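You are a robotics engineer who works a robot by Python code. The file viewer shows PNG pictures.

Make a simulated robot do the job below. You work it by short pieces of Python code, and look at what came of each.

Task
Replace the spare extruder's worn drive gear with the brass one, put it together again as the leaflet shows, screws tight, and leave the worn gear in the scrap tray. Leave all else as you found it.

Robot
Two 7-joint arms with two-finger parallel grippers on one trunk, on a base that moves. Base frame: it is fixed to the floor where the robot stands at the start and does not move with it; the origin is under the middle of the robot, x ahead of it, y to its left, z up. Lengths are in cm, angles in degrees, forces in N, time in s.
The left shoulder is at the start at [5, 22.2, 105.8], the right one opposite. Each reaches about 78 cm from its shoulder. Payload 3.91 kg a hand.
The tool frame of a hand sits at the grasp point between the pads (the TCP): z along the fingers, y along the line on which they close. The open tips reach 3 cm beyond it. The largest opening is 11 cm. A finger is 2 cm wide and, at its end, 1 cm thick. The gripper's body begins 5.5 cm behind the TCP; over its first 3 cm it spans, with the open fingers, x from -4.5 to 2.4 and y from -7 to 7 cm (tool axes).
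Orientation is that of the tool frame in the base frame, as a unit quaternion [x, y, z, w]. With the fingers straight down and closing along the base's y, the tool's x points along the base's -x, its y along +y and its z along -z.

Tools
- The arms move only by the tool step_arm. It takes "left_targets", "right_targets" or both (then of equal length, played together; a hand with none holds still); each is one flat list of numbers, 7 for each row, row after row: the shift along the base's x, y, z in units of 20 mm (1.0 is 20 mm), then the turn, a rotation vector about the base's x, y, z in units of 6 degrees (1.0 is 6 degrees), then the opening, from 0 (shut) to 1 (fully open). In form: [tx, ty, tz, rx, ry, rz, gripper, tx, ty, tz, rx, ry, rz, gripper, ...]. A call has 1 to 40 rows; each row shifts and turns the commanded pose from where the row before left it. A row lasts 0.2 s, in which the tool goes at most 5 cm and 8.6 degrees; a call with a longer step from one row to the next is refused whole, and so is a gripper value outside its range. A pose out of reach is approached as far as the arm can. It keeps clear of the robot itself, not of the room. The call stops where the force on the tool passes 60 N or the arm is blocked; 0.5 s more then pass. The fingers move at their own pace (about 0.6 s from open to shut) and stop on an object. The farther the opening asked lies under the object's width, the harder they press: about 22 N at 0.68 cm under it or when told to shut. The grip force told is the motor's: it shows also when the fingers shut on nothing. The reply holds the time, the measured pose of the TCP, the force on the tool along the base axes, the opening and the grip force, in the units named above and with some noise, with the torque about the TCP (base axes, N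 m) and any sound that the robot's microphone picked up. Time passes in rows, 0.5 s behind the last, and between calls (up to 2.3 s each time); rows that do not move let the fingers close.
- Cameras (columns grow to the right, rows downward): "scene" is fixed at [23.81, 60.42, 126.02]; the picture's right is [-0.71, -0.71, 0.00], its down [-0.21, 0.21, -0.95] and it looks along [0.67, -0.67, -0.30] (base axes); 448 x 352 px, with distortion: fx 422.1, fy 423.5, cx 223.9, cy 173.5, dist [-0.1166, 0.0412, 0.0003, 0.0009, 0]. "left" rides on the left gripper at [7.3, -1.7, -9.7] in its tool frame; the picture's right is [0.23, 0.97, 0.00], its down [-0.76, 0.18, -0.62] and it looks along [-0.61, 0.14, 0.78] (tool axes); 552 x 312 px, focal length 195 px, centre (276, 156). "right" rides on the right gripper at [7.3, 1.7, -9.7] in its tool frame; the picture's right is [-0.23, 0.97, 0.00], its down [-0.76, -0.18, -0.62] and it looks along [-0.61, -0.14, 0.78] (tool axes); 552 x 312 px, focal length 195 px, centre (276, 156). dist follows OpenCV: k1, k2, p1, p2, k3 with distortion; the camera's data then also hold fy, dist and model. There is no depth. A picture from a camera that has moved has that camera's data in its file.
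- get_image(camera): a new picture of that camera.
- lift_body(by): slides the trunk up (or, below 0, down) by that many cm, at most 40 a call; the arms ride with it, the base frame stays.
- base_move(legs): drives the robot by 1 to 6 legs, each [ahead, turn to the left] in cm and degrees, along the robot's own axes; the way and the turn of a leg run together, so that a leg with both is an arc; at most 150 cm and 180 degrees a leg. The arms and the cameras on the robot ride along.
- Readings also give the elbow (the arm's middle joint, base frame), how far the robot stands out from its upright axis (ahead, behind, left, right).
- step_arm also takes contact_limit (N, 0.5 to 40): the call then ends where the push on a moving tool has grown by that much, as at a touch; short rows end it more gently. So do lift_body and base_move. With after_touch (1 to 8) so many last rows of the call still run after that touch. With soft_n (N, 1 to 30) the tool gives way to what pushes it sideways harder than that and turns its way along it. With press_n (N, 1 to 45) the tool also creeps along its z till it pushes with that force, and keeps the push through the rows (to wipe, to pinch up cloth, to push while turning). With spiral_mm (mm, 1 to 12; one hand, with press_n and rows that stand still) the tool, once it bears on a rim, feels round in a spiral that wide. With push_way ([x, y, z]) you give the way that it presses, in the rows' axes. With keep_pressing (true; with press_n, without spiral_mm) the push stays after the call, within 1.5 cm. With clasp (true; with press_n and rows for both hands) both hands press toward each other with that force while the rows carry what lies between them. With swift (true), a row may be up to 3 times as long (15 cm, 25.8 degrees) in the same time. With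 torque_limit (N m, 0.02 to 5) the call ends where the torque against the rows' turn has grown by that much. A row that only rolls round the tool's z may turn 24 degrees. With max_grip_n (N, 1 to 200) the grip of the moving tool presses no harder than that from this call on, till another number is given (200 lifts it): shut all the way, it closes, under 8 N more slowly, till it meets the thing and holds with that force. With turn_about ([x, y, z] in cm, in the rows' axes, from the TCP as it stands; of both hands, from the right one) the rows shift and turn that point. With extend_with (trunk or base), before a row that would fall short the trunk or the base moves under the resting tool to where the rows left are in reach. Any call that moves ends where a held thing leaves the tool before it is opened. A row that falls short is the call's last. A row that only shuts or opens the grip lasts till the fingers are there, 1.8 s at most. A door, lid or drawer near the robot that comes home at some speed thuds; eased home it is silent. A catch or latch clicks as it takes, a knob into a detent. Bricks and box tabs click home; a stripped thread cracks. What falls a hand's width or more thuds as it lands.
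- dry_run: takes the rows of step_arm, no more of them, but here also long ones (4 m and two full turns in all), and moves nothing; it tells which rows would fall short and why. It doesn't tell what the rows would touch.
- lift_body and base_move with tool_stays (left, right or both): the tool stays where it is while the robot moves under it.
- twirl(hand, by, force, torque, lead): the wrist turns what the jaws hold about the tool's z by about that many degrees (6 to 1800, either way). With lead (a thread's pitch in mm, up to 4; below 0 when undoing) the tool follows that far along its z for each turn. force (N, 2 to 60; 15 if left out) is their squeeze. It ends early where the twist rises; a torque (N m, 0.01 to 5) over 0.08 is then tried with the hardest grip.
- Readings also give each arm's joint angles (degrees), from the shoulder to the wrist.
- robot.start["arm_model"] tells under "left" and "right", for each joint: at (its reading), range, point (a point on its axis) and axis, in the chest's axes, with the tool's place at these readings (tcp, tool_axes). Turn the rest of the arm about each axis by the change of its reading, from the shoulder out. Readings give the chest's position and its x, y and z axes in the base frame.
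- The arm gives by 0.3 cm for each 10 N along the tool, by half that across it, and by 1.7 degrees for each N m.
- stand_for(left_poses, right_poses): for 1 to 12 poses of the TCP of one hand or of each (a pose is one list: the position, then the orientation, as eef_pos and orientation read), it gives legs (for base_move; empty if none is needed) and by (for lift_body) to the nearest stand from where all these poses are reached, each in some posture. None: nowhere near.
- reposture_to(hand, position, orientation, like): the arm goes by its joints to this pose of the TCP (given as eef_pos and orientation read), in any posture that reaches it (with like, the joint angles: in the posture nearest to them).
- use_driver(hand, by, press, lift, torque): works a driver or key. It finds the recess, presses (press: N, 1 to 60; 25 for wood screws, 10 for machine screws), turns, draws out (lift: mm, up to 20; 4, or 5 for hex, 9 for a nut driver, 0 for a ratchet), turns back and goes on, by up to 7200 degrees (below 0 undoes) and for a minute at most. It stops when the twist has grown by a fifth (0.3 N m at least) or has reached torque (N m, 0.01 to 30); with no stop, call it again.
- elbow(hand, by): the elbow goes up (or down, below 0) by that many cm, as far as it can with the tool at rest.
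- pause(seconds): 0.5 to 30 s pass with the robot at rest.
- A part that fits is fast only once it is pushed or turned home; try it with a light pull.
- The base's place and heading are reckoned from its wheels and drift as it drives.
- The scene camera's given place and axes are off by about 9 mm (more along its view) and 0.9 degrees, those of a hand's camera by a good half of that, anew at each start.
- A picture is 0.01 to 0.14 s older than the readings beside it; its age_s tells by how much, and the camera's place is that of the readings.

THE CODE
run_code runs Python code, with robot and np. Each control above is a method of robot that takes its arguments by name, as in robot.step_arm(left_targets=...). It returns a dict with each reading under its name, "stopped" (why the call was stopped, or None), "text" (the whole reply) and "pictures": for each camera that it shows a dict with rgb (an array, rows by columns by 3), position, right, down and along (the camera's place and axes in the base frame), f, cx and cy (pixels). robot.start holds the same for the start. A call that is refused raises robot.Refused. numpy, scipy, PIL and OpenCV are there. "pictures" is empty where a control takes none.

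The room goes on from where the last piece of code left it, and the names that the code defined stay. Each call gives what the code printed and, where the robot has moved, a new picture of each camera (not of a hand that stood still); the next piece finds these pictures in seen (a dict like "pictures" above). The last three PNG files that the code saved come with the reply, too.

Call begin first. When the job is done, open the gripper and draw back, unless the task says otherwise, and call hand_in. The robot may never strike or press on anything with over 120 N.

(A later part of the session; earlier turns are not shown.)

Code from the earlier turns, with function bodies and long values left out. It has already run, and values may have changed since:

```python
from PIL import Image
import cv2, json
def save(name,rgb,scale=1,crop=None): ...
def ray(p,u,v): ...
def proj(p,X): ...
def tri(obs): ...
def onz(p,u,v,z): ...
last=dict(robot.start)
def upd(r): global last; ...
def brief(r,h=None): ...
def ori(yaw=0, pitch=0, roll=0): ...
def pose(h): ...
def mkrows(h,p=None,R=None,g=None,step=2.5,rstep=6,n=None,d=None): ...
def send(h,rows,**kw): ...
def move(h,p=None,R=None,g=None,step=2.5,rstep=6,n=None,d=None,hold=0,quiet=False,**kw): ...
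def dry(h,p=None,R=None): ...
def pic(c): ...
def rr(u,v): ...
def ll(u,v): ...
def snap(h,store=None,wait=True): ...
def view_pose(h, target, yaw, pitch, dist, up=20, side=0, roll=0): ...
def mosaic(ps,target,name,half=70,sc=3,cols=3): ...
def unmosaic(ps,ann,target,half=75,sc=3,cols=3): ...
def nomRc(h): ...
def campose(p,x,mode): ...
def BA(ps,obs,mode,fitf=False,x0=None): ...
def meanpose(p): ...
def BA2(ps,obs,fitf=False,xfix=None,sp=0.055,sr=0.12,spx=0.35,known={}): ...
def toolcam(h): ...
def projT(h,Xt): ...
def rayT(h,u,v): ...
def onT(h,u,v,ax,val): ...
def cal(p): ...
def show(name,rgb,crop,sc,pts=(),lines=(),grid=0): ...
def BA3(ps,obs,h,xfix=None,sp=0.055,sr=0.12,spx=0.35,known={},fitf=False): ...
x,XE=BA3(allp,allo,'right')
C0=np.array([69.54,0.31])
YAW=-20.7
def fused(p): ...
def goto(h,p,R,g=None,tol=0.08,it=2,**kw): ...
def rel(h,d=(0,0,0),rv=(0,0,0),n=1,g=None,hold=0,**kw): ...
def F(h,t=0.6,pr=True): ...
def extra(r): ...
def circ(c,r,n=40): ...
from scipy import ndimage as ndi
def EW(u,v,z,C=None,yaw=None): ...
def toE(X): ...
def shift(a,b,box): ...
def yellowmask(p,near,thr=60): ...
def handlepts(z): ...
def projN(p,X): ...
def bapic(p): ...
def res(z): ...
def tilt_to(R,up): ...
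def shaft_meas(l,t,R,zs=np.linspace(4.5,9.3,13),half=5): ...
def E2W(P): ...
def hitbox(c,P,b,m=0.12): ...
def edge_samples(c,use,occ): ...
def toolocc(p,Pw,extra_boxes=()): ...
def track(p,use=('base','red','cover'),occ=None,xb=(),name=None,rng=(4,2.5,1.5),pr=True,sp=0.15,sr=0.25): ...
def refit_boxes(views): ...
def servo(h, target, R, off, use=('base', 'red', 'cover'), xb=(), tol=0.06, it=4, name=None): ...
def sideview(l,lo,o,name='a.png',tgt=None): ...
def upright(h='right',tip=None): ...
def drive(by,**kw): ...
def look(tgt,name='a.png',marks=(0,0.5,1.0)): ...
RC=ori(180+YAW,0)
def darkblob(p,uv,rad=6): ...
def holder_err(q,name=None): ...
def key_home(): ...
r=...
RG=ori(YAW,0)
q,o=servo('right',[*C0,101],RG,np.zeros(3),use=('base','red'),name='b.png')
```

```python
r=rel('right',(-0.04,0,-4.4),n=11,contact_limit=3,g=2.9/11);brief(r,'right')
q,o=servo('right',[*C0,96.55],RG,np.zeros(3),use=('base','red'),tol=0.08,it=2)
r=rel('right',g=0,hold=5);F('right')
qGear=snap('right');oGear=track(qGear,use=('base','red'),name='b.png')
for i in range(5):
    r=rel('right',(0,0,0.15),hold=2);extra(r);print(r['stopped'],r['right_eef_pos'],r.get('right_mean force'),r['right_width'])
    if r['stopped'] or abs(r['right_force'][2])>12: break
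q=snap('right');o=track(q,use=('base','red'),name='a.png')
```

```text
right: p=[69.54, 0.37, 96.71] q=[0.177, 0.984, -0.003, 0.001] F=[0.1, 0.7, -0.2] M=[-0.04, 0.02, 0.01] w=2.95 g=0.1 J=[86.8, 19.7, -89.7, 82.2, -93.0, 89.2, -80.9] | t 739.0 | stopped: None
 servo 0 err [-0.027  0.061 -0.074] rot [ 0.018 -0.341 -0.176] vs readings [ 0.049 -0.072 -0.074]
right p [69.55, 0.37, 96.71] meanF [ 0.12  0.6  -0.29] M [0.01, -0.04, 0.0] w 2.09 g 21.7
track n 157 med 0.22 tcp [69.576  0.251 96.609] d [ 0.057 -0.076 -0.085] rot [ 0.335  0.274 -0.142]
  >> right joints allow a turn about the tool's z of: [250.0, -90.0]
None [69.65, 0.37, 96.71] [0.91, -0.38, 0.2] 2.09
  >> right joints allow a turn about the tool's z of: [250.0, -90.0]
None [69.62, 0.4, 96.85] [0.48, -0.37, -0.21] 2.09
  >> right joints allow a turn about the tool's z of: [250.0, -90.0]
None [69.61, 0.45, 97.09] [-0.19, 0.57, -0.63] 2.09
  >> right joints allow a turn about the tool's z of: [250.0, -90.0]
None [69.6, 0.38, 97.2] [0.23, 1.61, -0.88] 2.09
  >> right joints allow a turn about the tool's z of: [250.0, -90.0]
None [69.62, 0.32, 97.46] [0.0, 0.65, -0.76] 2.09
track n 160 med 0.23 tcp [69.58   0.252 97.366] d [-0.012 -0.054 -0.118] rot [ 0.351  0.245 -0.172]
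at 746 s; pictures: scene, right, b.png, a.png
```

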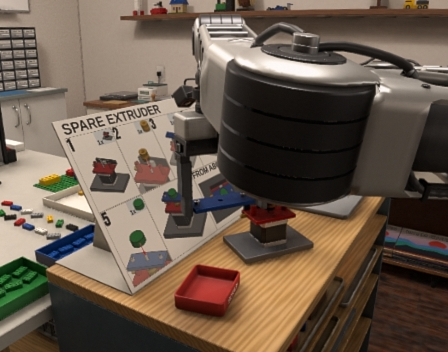

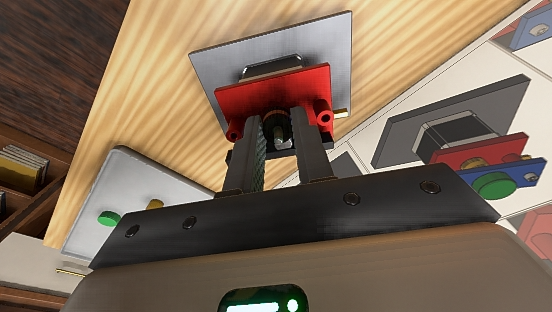

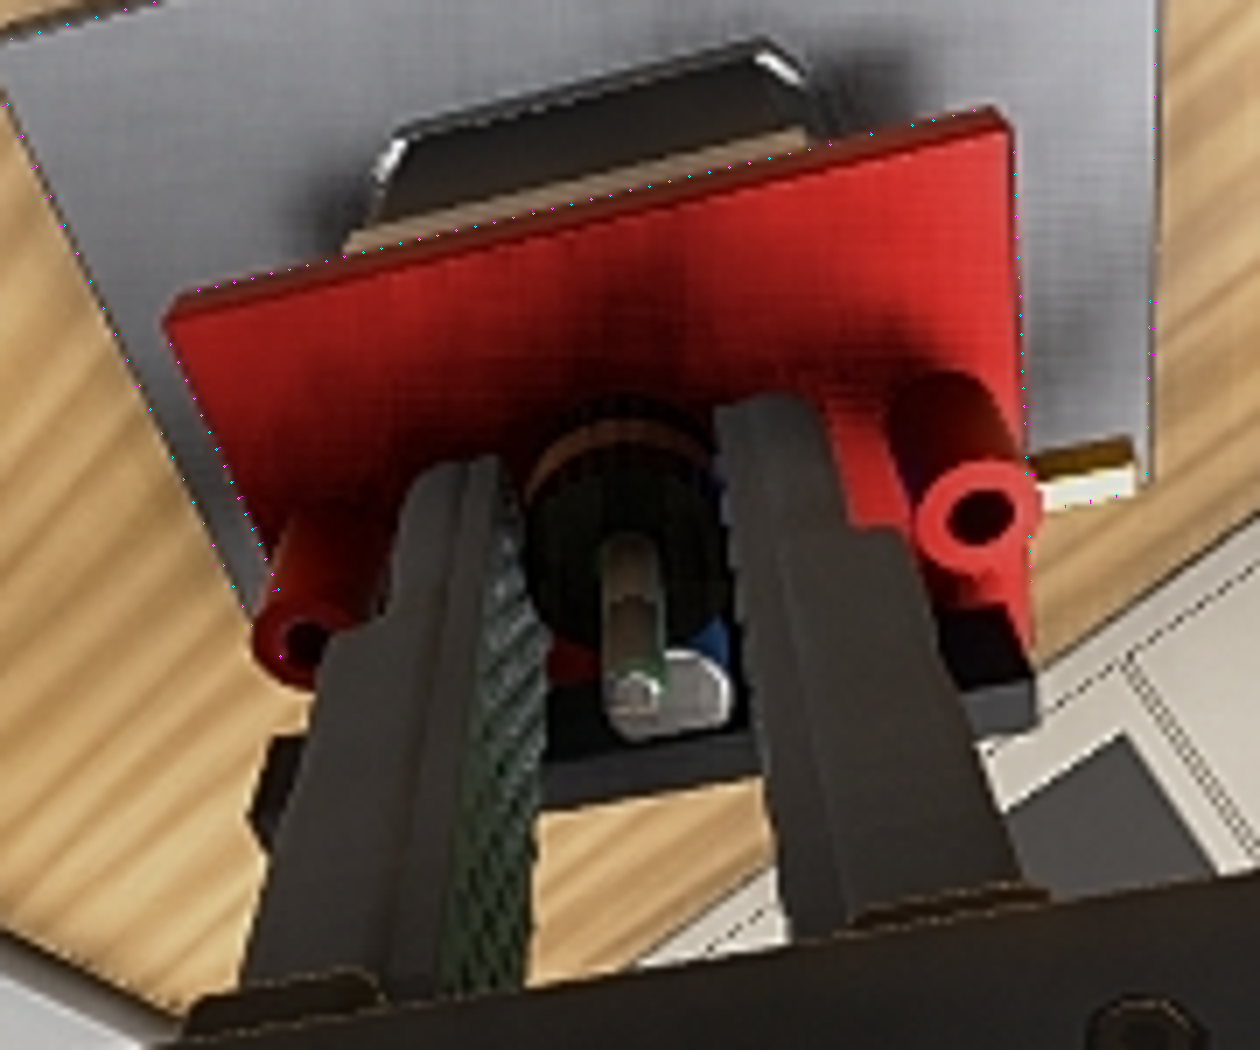

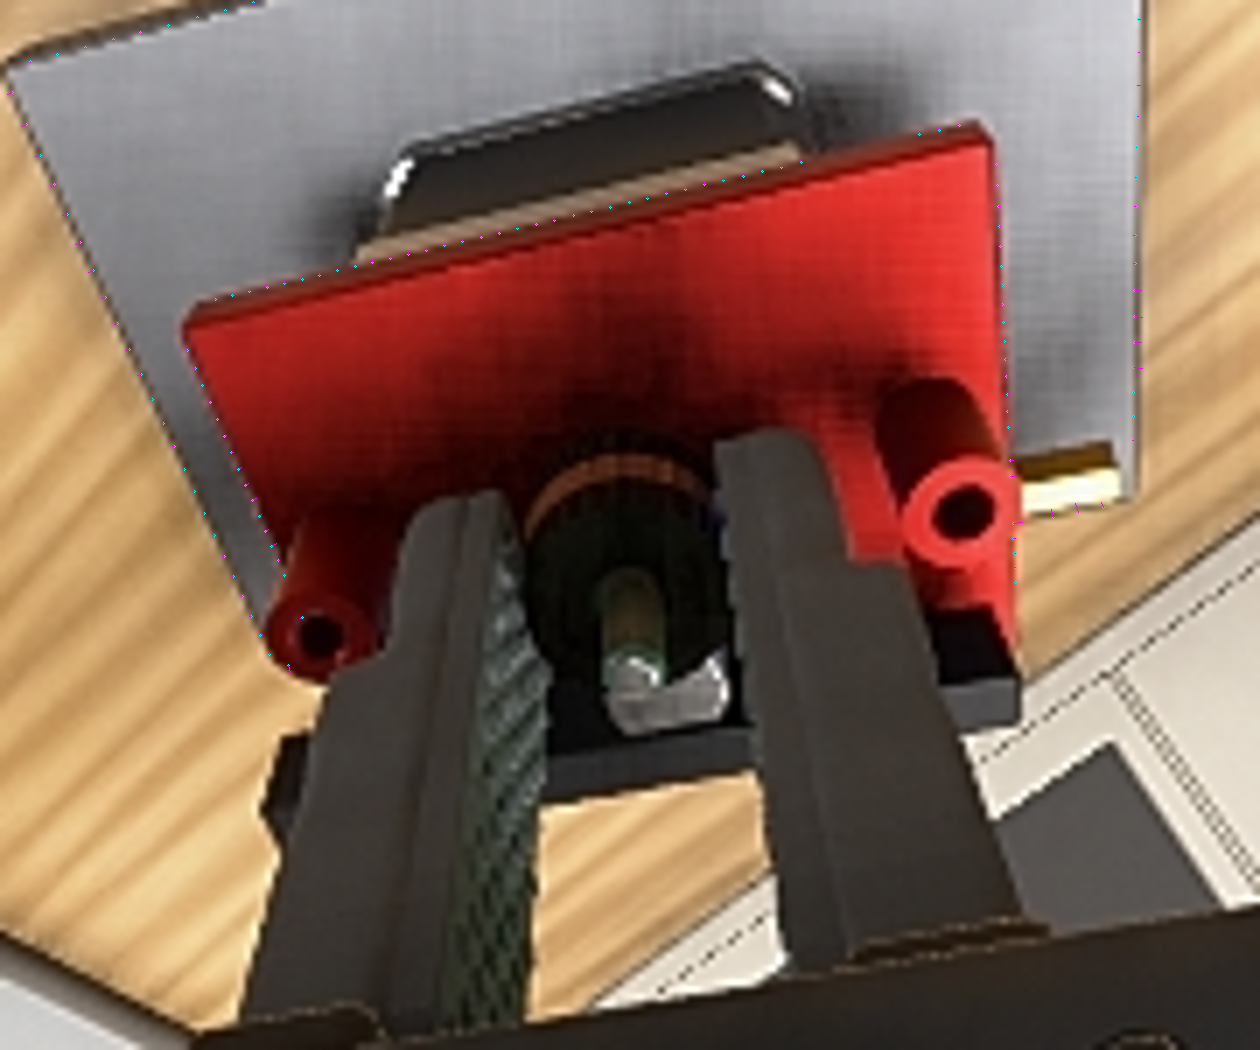

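```python
GL=[]
for dz in (0.8,0.8,0.8,0.6,0.5,1.0):
    r=rel('right',(0,0,dz),n=3,soft_n=2);f=F('right');GL.append(snap('right',wait=False))
r=rel('right',(0,0,4),n=3)
q=snap('right');o=track(q,use=('base','red'),name='a.png')
l=snap('left');lc=cal(l)
show('b.png',l['rgb'],(200,0,380,110),6)
for uv in [(235,27),(274,82),(341,30)]: print(onz(lc,*uv,88.4))
```

```text
right p [69.63, 0.33, 98.21] meanF [-0.33  0.34 -0.63] M [0.0, 0.0, -0.01] w 2.09 g 22.1
right p [69.68, 0.26, 99.16] meanF [ 0.16 -0.13 -0.57] M [-0.04, 0.02, 0.03] w 2.09 g 21.8
right p [69.71, 0.3, 99.87] meanF [-0.22  0.31 -1.05] M [0.03, 0.04, 0.01] w 2.09 g 21.8
right p [69.68, 0.43, 100.46] meanF [-0.43 -0.28 -0.47] M [0.01, -0.02, 0.02] w 2.09 g 22.0
right p [69.7, 0.3, 101.06] meanF [ 0.19  0.06 -0.26] M [-0.01, 0.01, 0.04] w 2.09 g 22.2
right p [69.66, 0.27, 102.03] meanF [ 0.25  0.39 -0.41] M [0.02, 0.0, 0.0] w 2.09 g 21.8
track n 166 med 0.13 tcp [ 69.458   0.28  105.777] d [ 0.039 -0.021 -0.151] rot [ 0.225 -0.053 -0.117]
[66.24  26.212 88.4  ]
[59.714 22.725 88.4  ]
[64.414 14.478 88.4  ]
at 758 s; pictures: scene, right, a.png, b.png
```

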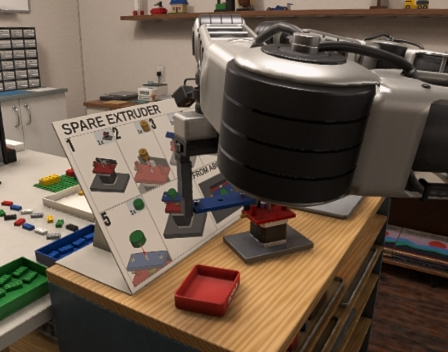

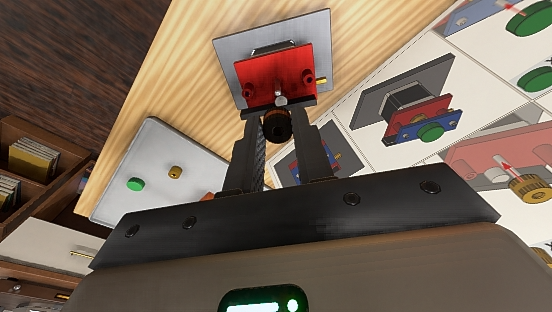

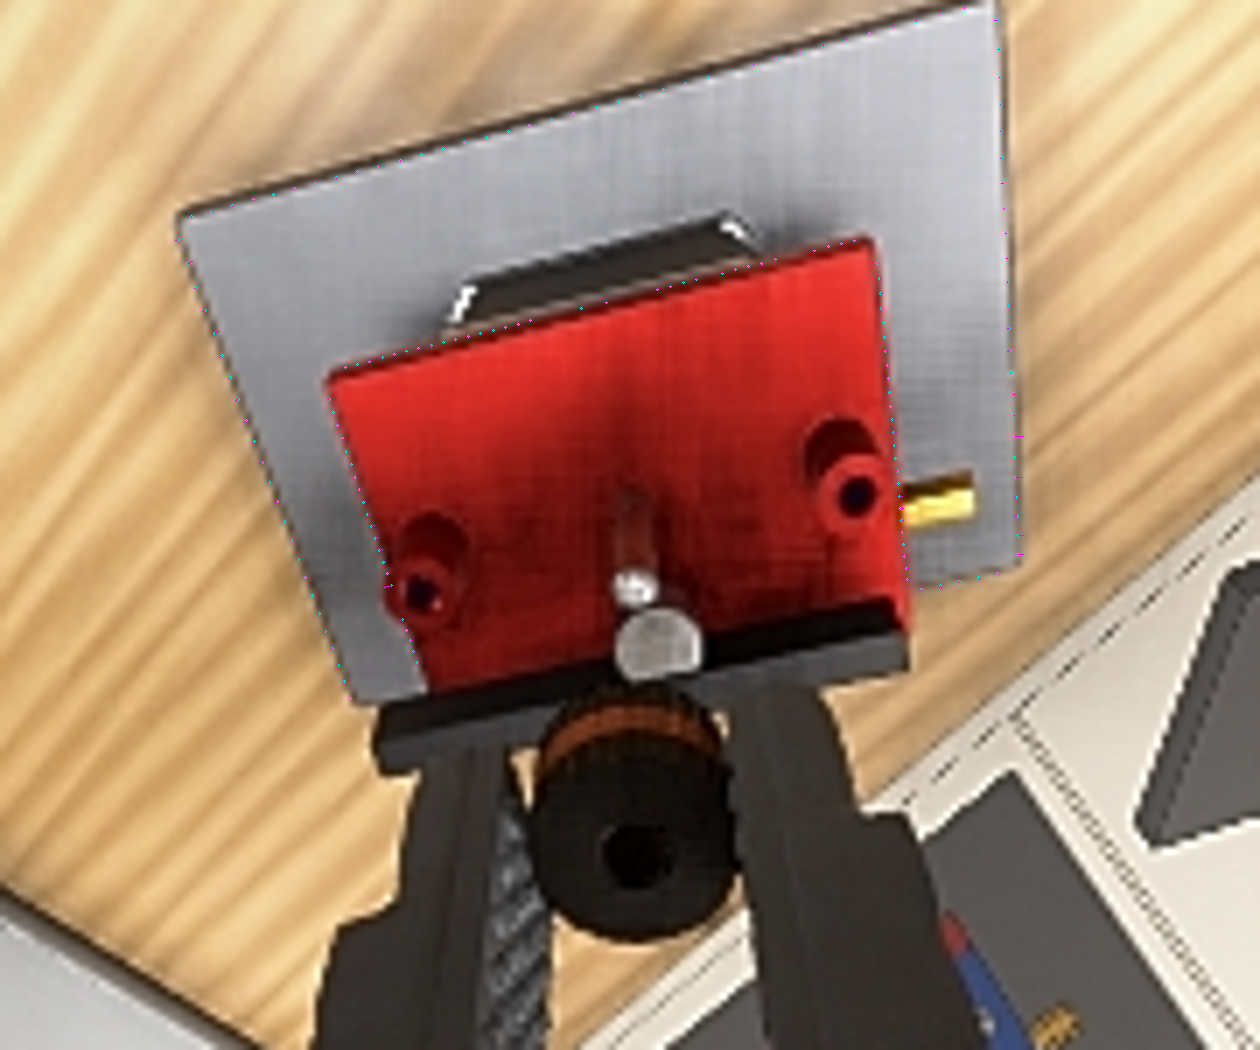

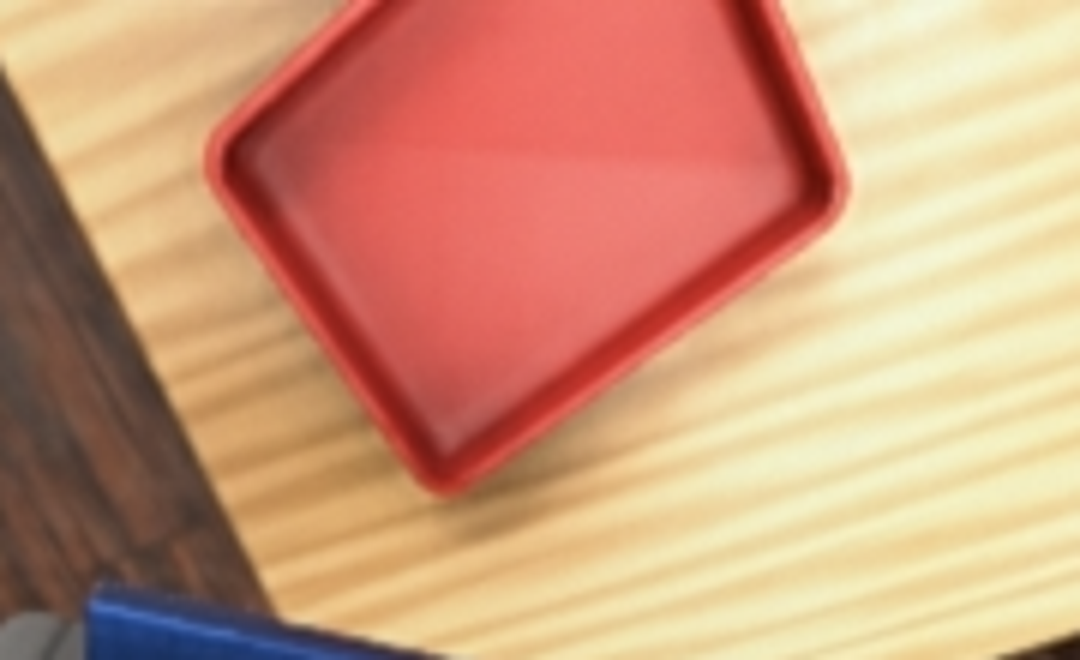

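```python
dry('left',[50,43,108],RC)
move('left',[50,43,108],RC,step=1.2)
dry('right',[65.3,20.3,98],ori(15,0))
move('right',[65.3,20.3,104],ori(15,0))
print(last['right_elbow'],last['left_elbow'])
dry('right',[65.3,20.3,89.5],ori(15,0))
```

```text
every row is in reach
left: p=[49.77, 43.05, 107.8] q=[0.984, -0.181, -0.001, 0.002] F=[-0.9, 0.4, -0.4] M=[-0.06, 0.01, -0.02] w=8.5 g=13.2 J=[94.6, 73.0, -78.9, 96.2, -86.7, 105.5, -13.2] | t 762.1 | stopped: None
right hand would fall short: row 5 (row 5: joint 2 at its end (1 is at the shoulder); short by 0.6 cm and 1.0 degrees; no clear posture reaches the last pose from here; it does with the base 10.0 cm ahead and 0.0 to the left; it does with the tool turned by [13.0, -7.0, 0.0] degrees about the base axes; with extend_with the robot looks for a place from which the rows are in reach)
right: p=[65.62, 19.18, 104.14] q=[-0.116, 0.993, 0.003, 0.0] F=[-0.3, -0.7, -0.7] M=[0.0, 0.03, 0.04] w=2.09 g=21.7 J=[95.4, -23.4, -86.2, 29.9, -88.9, 94.9, -123.7] | t 764.4 | stopped: None
[53.67, -7.09, 120.59] [22.2, 44.84, 119.14]
right hand would fall short: row 2, 3 (row 2: joint 2 at its end (1 is at the shoulder); short by 4.6 cm and 1.0 degrees; no clear posture reaches the last pose from here; it does with the base 10.0 cm ahead and 0.0 to the left; it does with the tool turned by [13.0, -7.0, 0.0] degrees about the base axes; with extend_with the robot looks for a place from which the rows are in reach)
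at 764 s; pictures: scene, right, left
```

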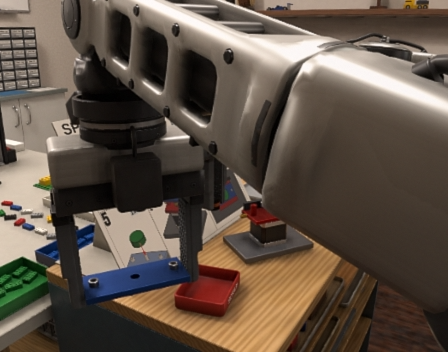

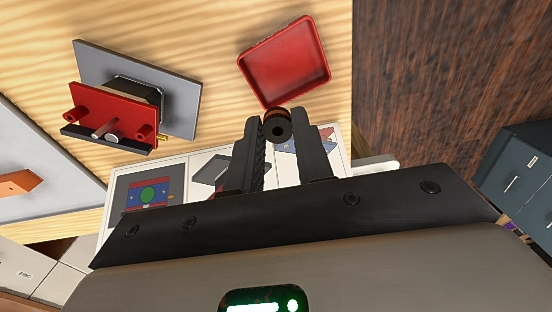

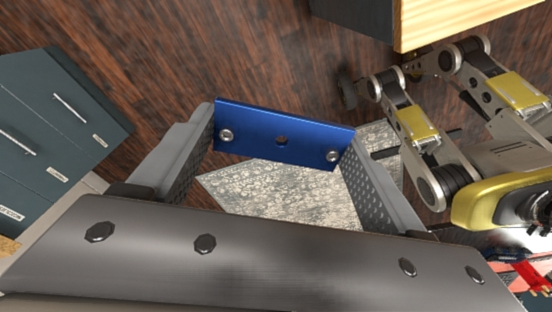

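```python
for yaw,pitch in [(50,18),(50,24),(60,22)]:
    R=ori(yaw,pitch);p=np.array([65.1,19.4,87.5])-R.apply([0,0,2.63]);print(yaw,pitch,p)
    rows=mkrows('right',p+[0,0,8],R,step=3,rstep=8)+[[0,0,-1,0,0,0,0]]*4
    print(robot.dry_run(right_targets=[float(x) for row in rows for x in row])['text'])
```

```text
50 18 [64.578 18.777 90.001]
every row is in reach
50 24 [64.412 18.581 89.903]
every row is in reach
60 22 [64.607 18.547 89.938]
every row is in reach
at 764 s; pictures: scene
```

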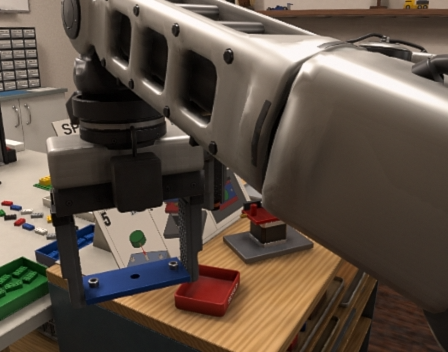

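```python
RT=ori(48,18);pT=np.array([65.2,19.7,87.5])-RT.apply([0,0,2.63])
move('right',pT+[0,0,10],RT)
q=goto('right',pT+[0,0,3.5],RT,it=1,contact_limit=4)
r=rel('right',(0,0,-2.5),n=5,contact_limit=3);brief(r,'right')
if not r['stopped']: r=rel('right',(0,0,-1.8),n=12,contact_limit=2.5)
brief(r,'right');extra(r);F('right')
```

```text
right: p=[64.58, 19.19, 100.04] q=[-0.402, 0.902, 0.064, 0.143] F=[0.2, 0.3, 0.1] M=[-0.01, 0.02, -0.01] w=2.09 g=22.1 J=[92.4, -7.2, -93.8, 67.0, -98.7, 73.9, -135.8] | t 766.2 | stopped: None
right at [64.785 19.085 93.457] err [-0.128  0.011  0.045] [-0.058 -0.144 -0.029] F [-0.33, -0.21, -0.5] J [86.1, -7.6, -98.4, 65.0, -102.8, 67.9, -135.4]
right: p=[64.88, 18.76, 91.05] q=[-0.402, 0.902, 0.064, 0.143] F=[-0.3, 0.2, -1.3] M=[-0.03, 0.04, -0.01] w=2.09 g=21.8 J=[83.6, -7.8, -100.2, 64.2, -104.4, 65.5, -135.2] | t 772.3 | stopped: None
right: p=[64.9, 18.97, 90.05] q=[-0.401, 0.903, 0.065, 0.142] F=[0.2, 0.1, 1.0] M=[-0.03, 0.03, -0.05] w=2.09 g=22.0 J=[82.6, -8.3, -100.8, 63.1, -104.9, 64.6, -135.3] | t 774.5 | stopped: stopped in row 8 (right hand): the force on the tool changed by as much as was asked; the commanded pose now lies on the row's line, as far along as the tool got
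  >> right joints allow a turn about the tool's z of: [330.0, -30.0]
  >> stopped in row 8 (right hand): the force on the tool changed by as much as was asked; the commanded pose now lies on the row's line, as far along as the tool got
right p [64.9, 18.97, 90.06] meanF [0.33 0.07 0.03] M [0.03, 0.02, 0.0] w 2.09 g 22.1
at 775 s; pictures: scene, right
```

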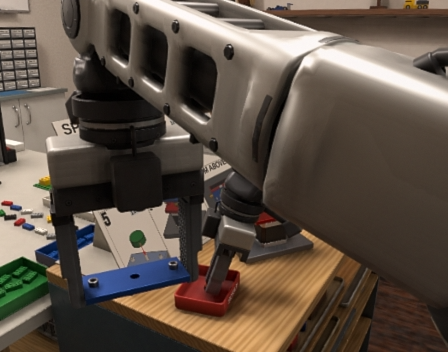

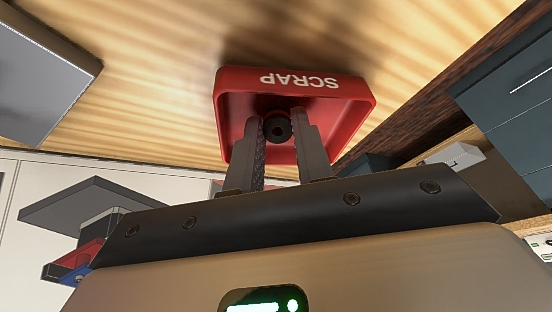

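```python
r=rel('right',g=3.2/11,hold=3);extra(r)
r=rel('right',(-0.5,-0.6,6),n=6,contact_limit=4);extra(r)
q=snap('right');show('a.png',q['rgb'],(190,20,390,170),5)
rel('right',(0,-2,8),n=4)
move('right',[68,-8,106],ori(10,8),quiet=True)
move('right',[75,-27.8,104],RG,g=3.2/11)
move('left',[60,22,107],RC,step=1.2)
q=goto('right',[77.5,-28.8,95],RG,it=0);qB0=q
show('b.png',q['rgb'],(220,20,340,140),9,[proj(cal(q),XE['gear'])]);
```

```text
>> right joints allow a turn about the tool's z of: [330.0, -30.0]
  >> right joints allow a turn about the tool's z of: [330.0, -30.0]
right: p=[75.01, -27.46, 104.2] q=[0.179, 0.984, 0.0, 0.001] F=[0.2, -0.4, 0.4] M=[-0.04, -0.05, 0.02] w=3.2 g=0.0 J=[97.7, 61.7, -91.9, 93.6, -86.2, 94.5, -111.2] | t 785.6 | stopped: None
left: p=[60.06, 21.94, 107.15] q=[0.984, -0.179, -0.003, 0.001] F=[-0.7, 1.0, 0.0] M=[0.03, -0.02, 0.02] w=8.5 g=13.0 J=[92.9, 40.7, -78.9, 97.3, -85.8, 102.8, 20.4] | t 790.0 | stopped: None
right at [ 77.519 -28.76   94.992] err [-0.019 -0.04   0.008] [-0.324 -0.222 -0.068] F [-0.19, -0.22, -0.03] J [86.6, 59.8, -93.1, 85.9, -91.0, 83.8, -117.1]
at 792 s; pictures: scene, right, left, a.png, b.png
```

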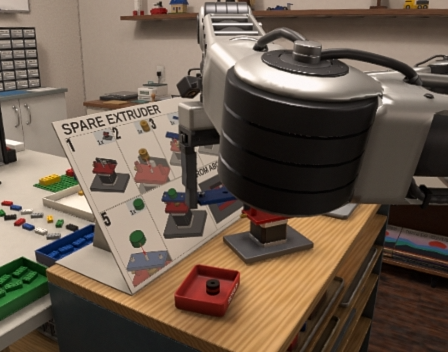

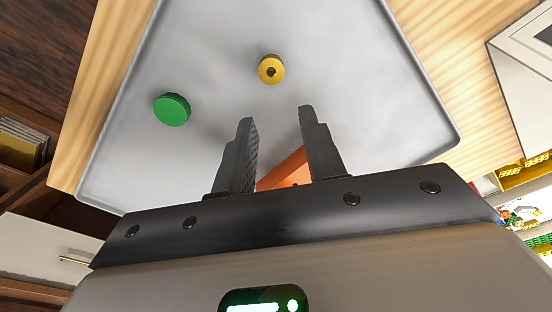

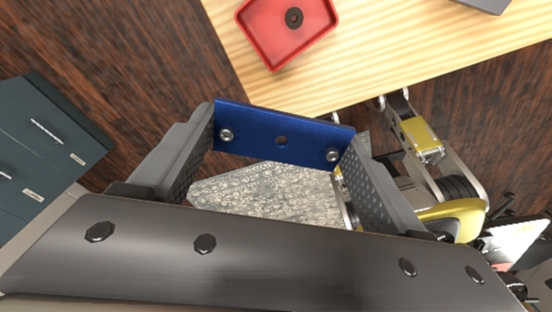

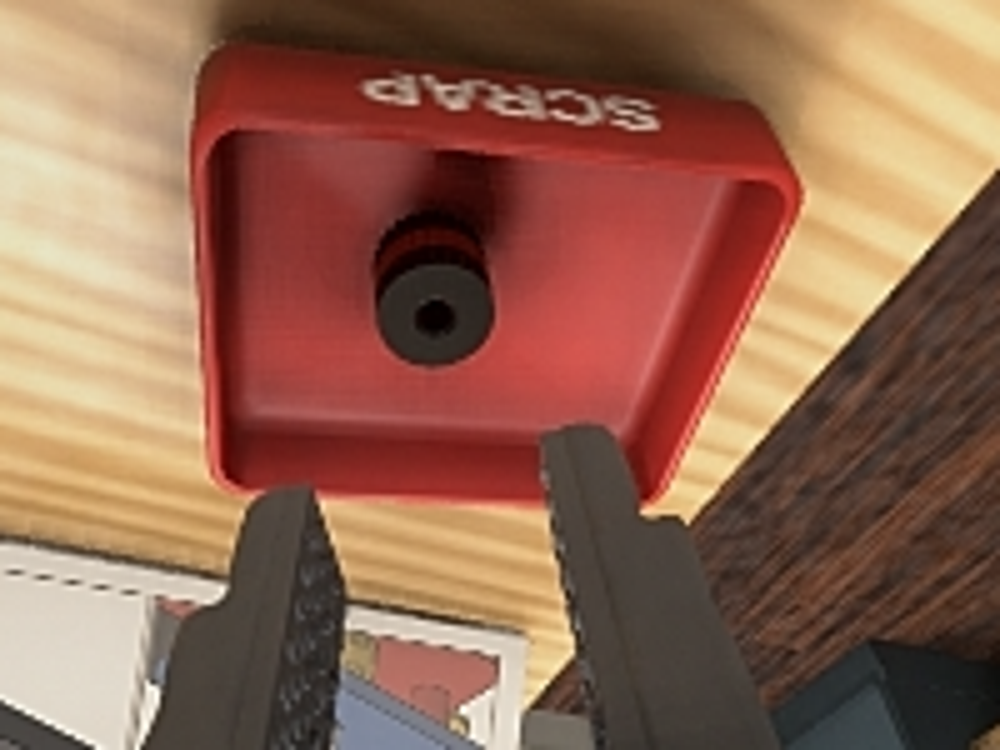

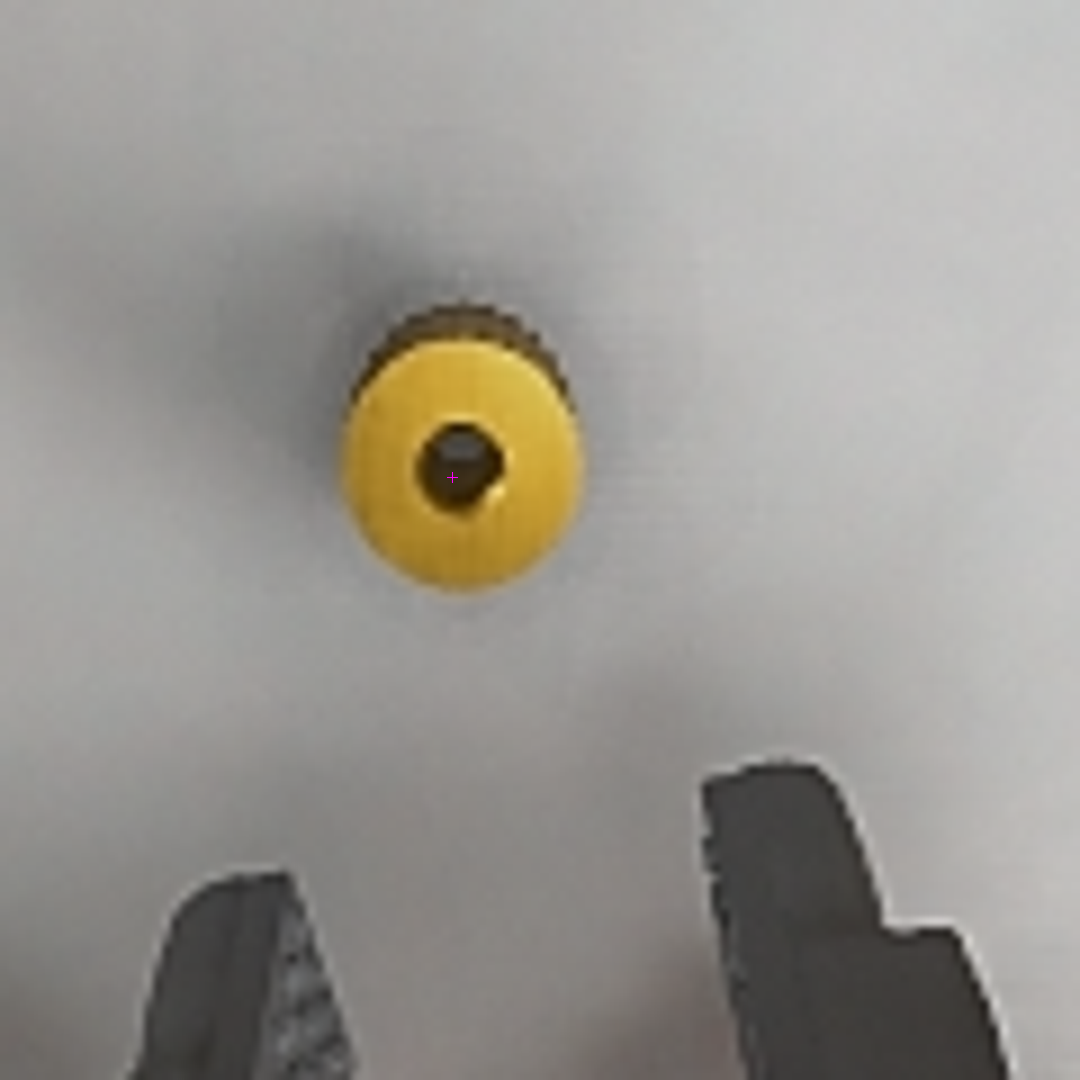

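```python
GB=onz(cal(qB0),220+462/9,20+466/9,87.97);print(GB)
q=goto('right',[GB[0],GB[1],92],RG,it=1,contact_limit=4)
def gear_centre(p,uv,rad=22):
    u,v=np.round(uv).astype(int);w=p['rgb'][v-rad:v+rad,u-rad:u+rad].astype(float)
    big=cv2.resize(w,None,fx=4,fy=4,interpolation=cv2.INTER_CUBIC)
    y=big[...,0]-big[...,2];m=ndi.binary_fill_holes(y>0.55*np.percentile(y,92))
    lab,n=ndi.label(m);m=lab==np.bincount(lab[lab>0]).argmax()
    return np.array(ndi.center_of_mass(m))[::-1]/4+.125+[u-rad,v-rad]
qc=cal(q);uv=gear_centre(q,proj(qc,GB));G2=onz(qc,*uv,87.97);t,R=fused(q);print(G2,t)
show('b.png',q['rgb'],(220,50,340,170),8,[uv],[[proj(qc,w) for w in circ(G2,1.05)]]);
e=G2-t
r=rel('right',(e[0],e[1],89.8-t[2]),n=6,contact_limit=3);brief(r,'right')
q=snap('right');show('a.png',q['rgb'],(220,70,340,190),8,[projT('right',[0,0,1.83])],[[projT('right',w) for w in circ([0,0,1.83],1.05)]]);
```

```text
[ 75.115 -27.721  87.97 ]
right at [ 74.967 -27.75   91.986] err [0.149 0.029 0.014] [ 0.048 -0.04   0.183] F [0.02, -0.15, -0.02] J [83.3, 61.3, -94.3, 92.3, -93.7, 80.0, -111.4]
[ 74.828 -27.708  87.97 ] [ 74.967 -27.75   91.986]
right: p=[74.89, -27.73, 89.78] q=[0.181, 0.983, -0.001, 0.0] F=[-0.6, 0.1, -0.5] M=[-0.02, 0.02, 0.02] w=3.2 g=0.0 J=[80.9, 60.6, -95.0, 91.5, -94.9, 77.2, -111.3] | t 796.9 | stopped: None
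at 797 s; pictures: scene, right, b.png, a.png
```

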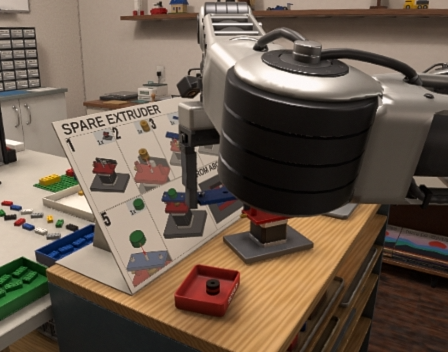

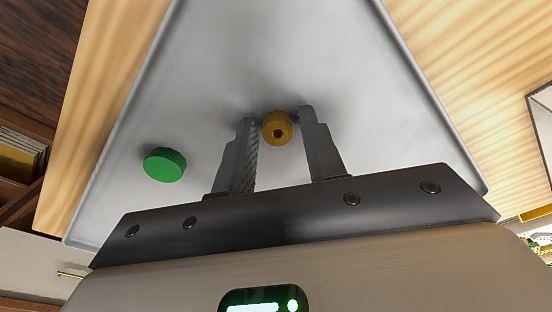

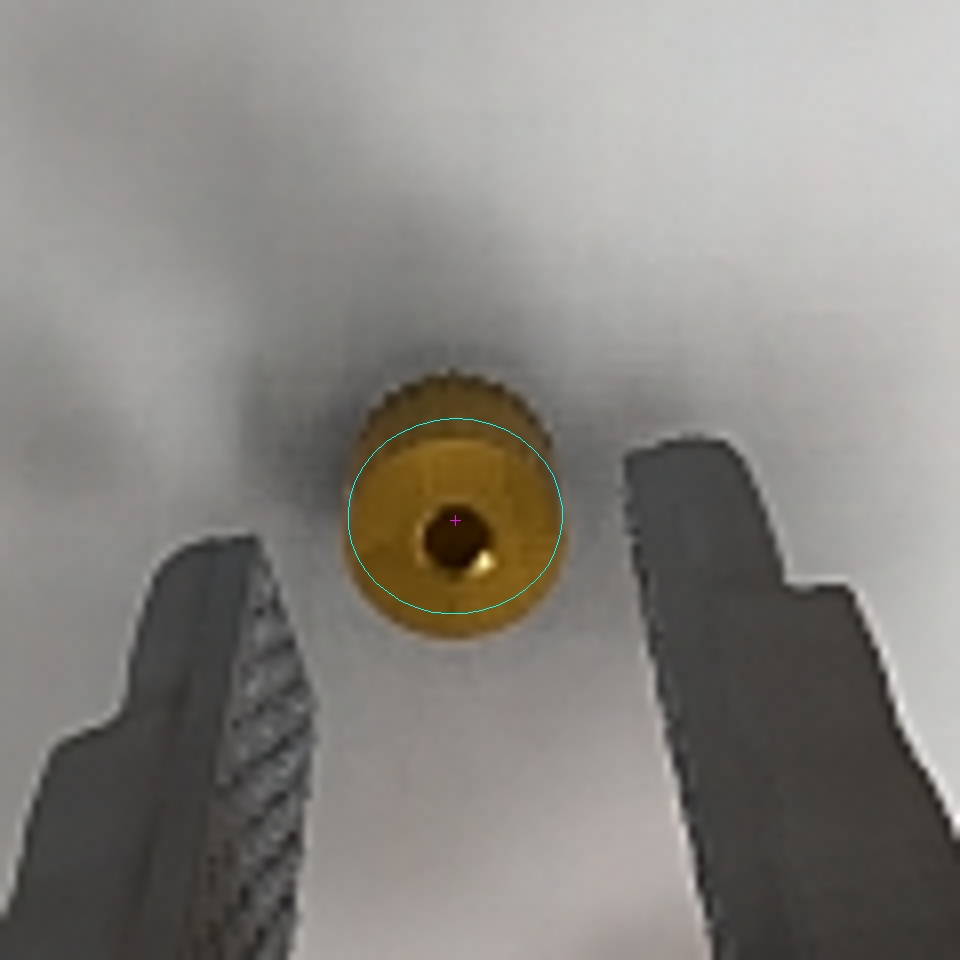

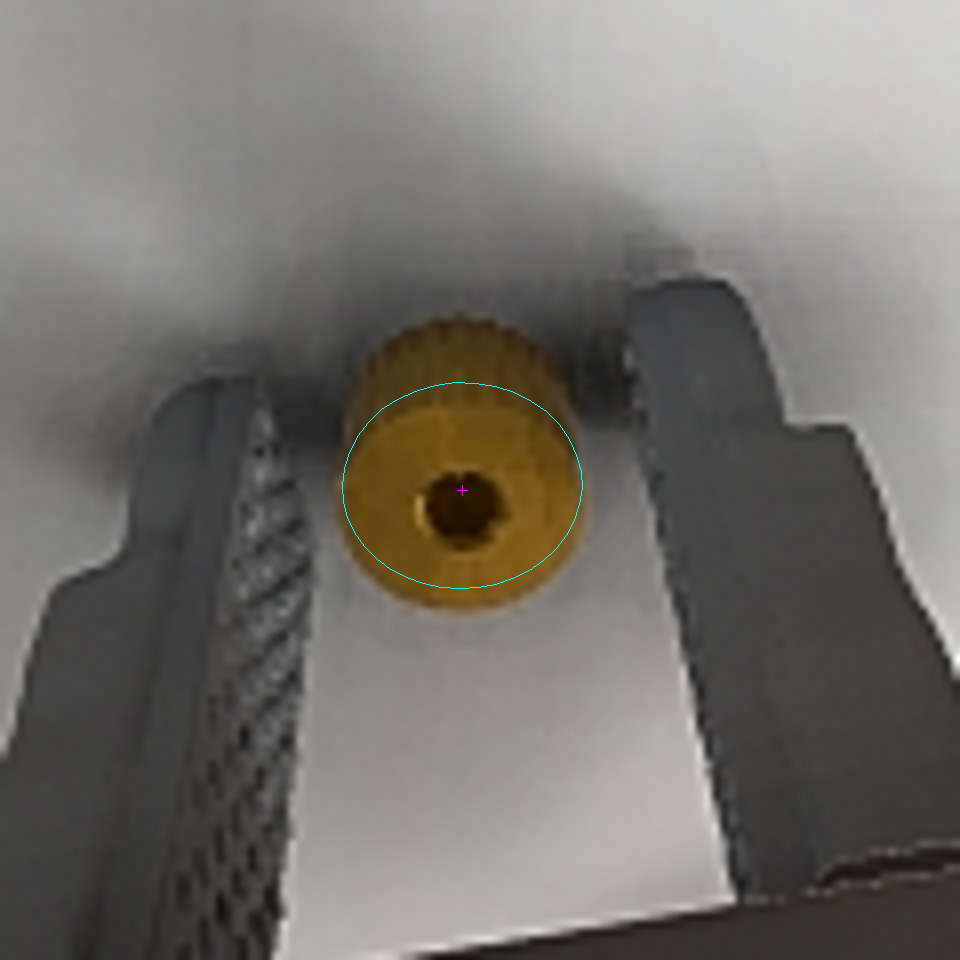

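```python
rel('right',(0.19,-0.03,0))
r=rel('right',g=0,hold=5);F('right')
qBg=snap('right');print(fused(qBg)[0])
r=rel('right',(0,0,3),n=3);qB=snap('right')
def gam(a,g=0.5): return (255*(a/255.)**g).astype(np.uint8)
cp=[projT('right',[0,0,1.83])];cl=[[projT('right',w) for w in circ([0,0,1.83],1.05)]]
A=show('a.png',gam(GL[-1]['rgb']),(250,100,305,155),12,cp,cl);B=show('a.png',gam(qB['rgb'],.7),(250,100,305,155),12,cp,cl)
M=Image.new('RGB',(1320,660));M.paste(A,(0,0));M.paste(B,(660,0));M.save('a.png')
for g_ in GL: o=track(g_,use=('base','red'))
```

```text
right p [75.12, -27.64, 89.89] meanF [-0.1   0.09  0.15] M [0.0, -0.01, 0.01] w 2.05 g 22.2
[ 75.097 -27.597  89.876]
track n 160 med 0.23 tcp [69.62   0.251 98.139] d [ 0.073 -0.054 -0.072] rot [ 0.349  0.191 -0.162]
track n 169 med 0.21 tcp [69.592  0.254 98.967] d [-0.02  -0.078 -0.185] rot [ 0.265  0.256 -0.177]
track n 166 med 0.14 tcp [69.592  0.246 99.813] d [-0.087 -0.068 -0.088] rot [ 0.34   0.125 -0.161]
track n 175 med 0.25 tcp [ 69.582   0.266 100.337] d [-0.004 -0.128 -0.096] rot [ 0.299  0.087 -0.129]
track n 175 med 0.18 tcp [ 69.593   0.256 100.87 ] d [-0.043 -0.104 -0.152] rot [ 0.276  0.056 -0.153]
track n 173 med 0.18 tcp [ 69.588   0.254 101.876] d [-0.073 -0.113 -0.107] rot [ 0.228  0.059 -0.132]
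at 802 s; pictures: scene, right, a.png
```

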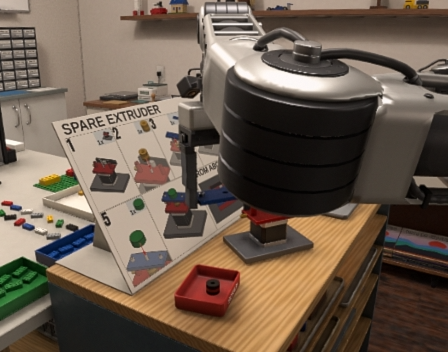

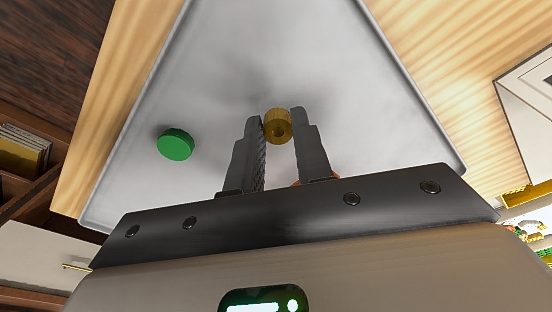

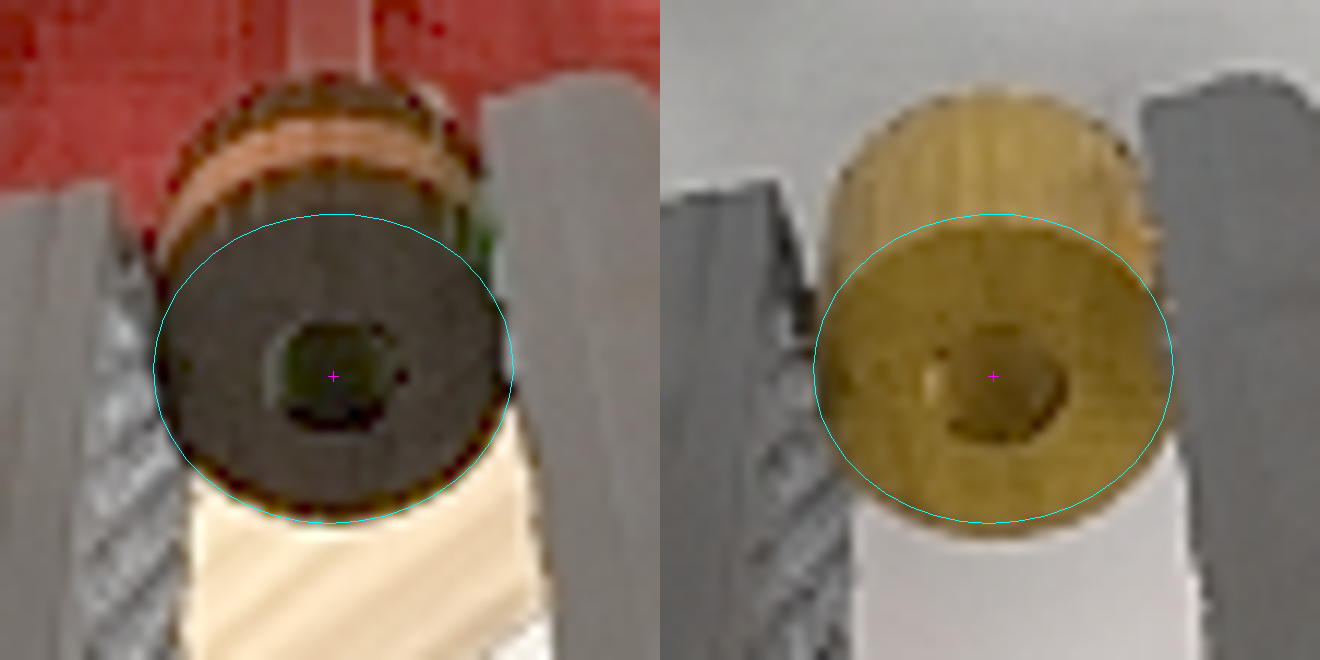

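```python
rel('right',(0,0,11),n=5)
move('right',[69.5,0.3,104],RG,quiet=True)
move('right',[69.5,0.3,101.3],RG,quiet=True,contact_limit=3)
q,o=servo('right',[69.49,0.29,101.0],RG,np.zeros(3),use=('base','red'),tol=0.04,it=6,name='b.png')
r=rel('right',(0,0,-1.5),n=12,contact_limit=2);brief(r,'right');F('right')
q=snap('right');o=track(q,use=('base','red'),name='a.png')
```

```text
servo 0 err [-0.028  0.035 -0.205] rot [-0.08   0.632 -0.176] vs readings [-0.26   0.022 -0.219]
 servo 1 err [-0.058 -0.006 -0.019] rot [-0.081 -0.127 -0.158] vs readings [-0.248  0.085 -0.138]
 servo 2 err [ 0.014 -0.086 -0.025] rot [-0.094 -0.117 -0.211] vs readings [-0.199  0.04  -0.176]
 servo 3 err [-0.062 -0.018  0.017] rot [-0.041 -0.091 -0.165] vs readings [-0.206  0.004 -0.163]
 servo 4 err [ 0.013 -0.092  0.03 ] rot [-0.06  -0.086 -0.169] vs readings [-0.19  -0.005 -0.183]
 servo 5 err [ 0.022  0.048 -0.068] rot [-0.054  0.016 -0.153] vs readings [-0.152 -0.008 -0.156]
 servo 6 err [-0.023  0.046  0.082] rot [-0.046 -0.153 -0.158] vs readings [-0.307 -0.01  -0.146]
right: p=[69.78, 0.31, 100.5] q=[0.177, 0.984, -0.001, -0.006] F=[-0.5, 0.9, 0.4] M=[0.05, -0.01, -0.01] w=2.05 g=22.0 J=[90.9, 19.9, -88.2, 81.8, -88.8, 92.3, -81.5] | t 816.8 | stopped: stopped in row 8 (right hand): the force on the tool changed by as much as was asked; the commanded pose now lies on the row's line, as far along as the tool got
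right p [69.82, 0.28, 100.54] meanF [-0.3  -0.04 -0.28] M [0.0, 0.01, 0.03] w 2.05 g 22.3
track n 173 med 0.2 tcp [ 69.675   0.181 100.31 ] d [-0.09  -0.054 -0.23 ] rot [ 0.296  0.161 -0.15 ]
at 818 s; pictures: scene, right, b.png, a.png
```

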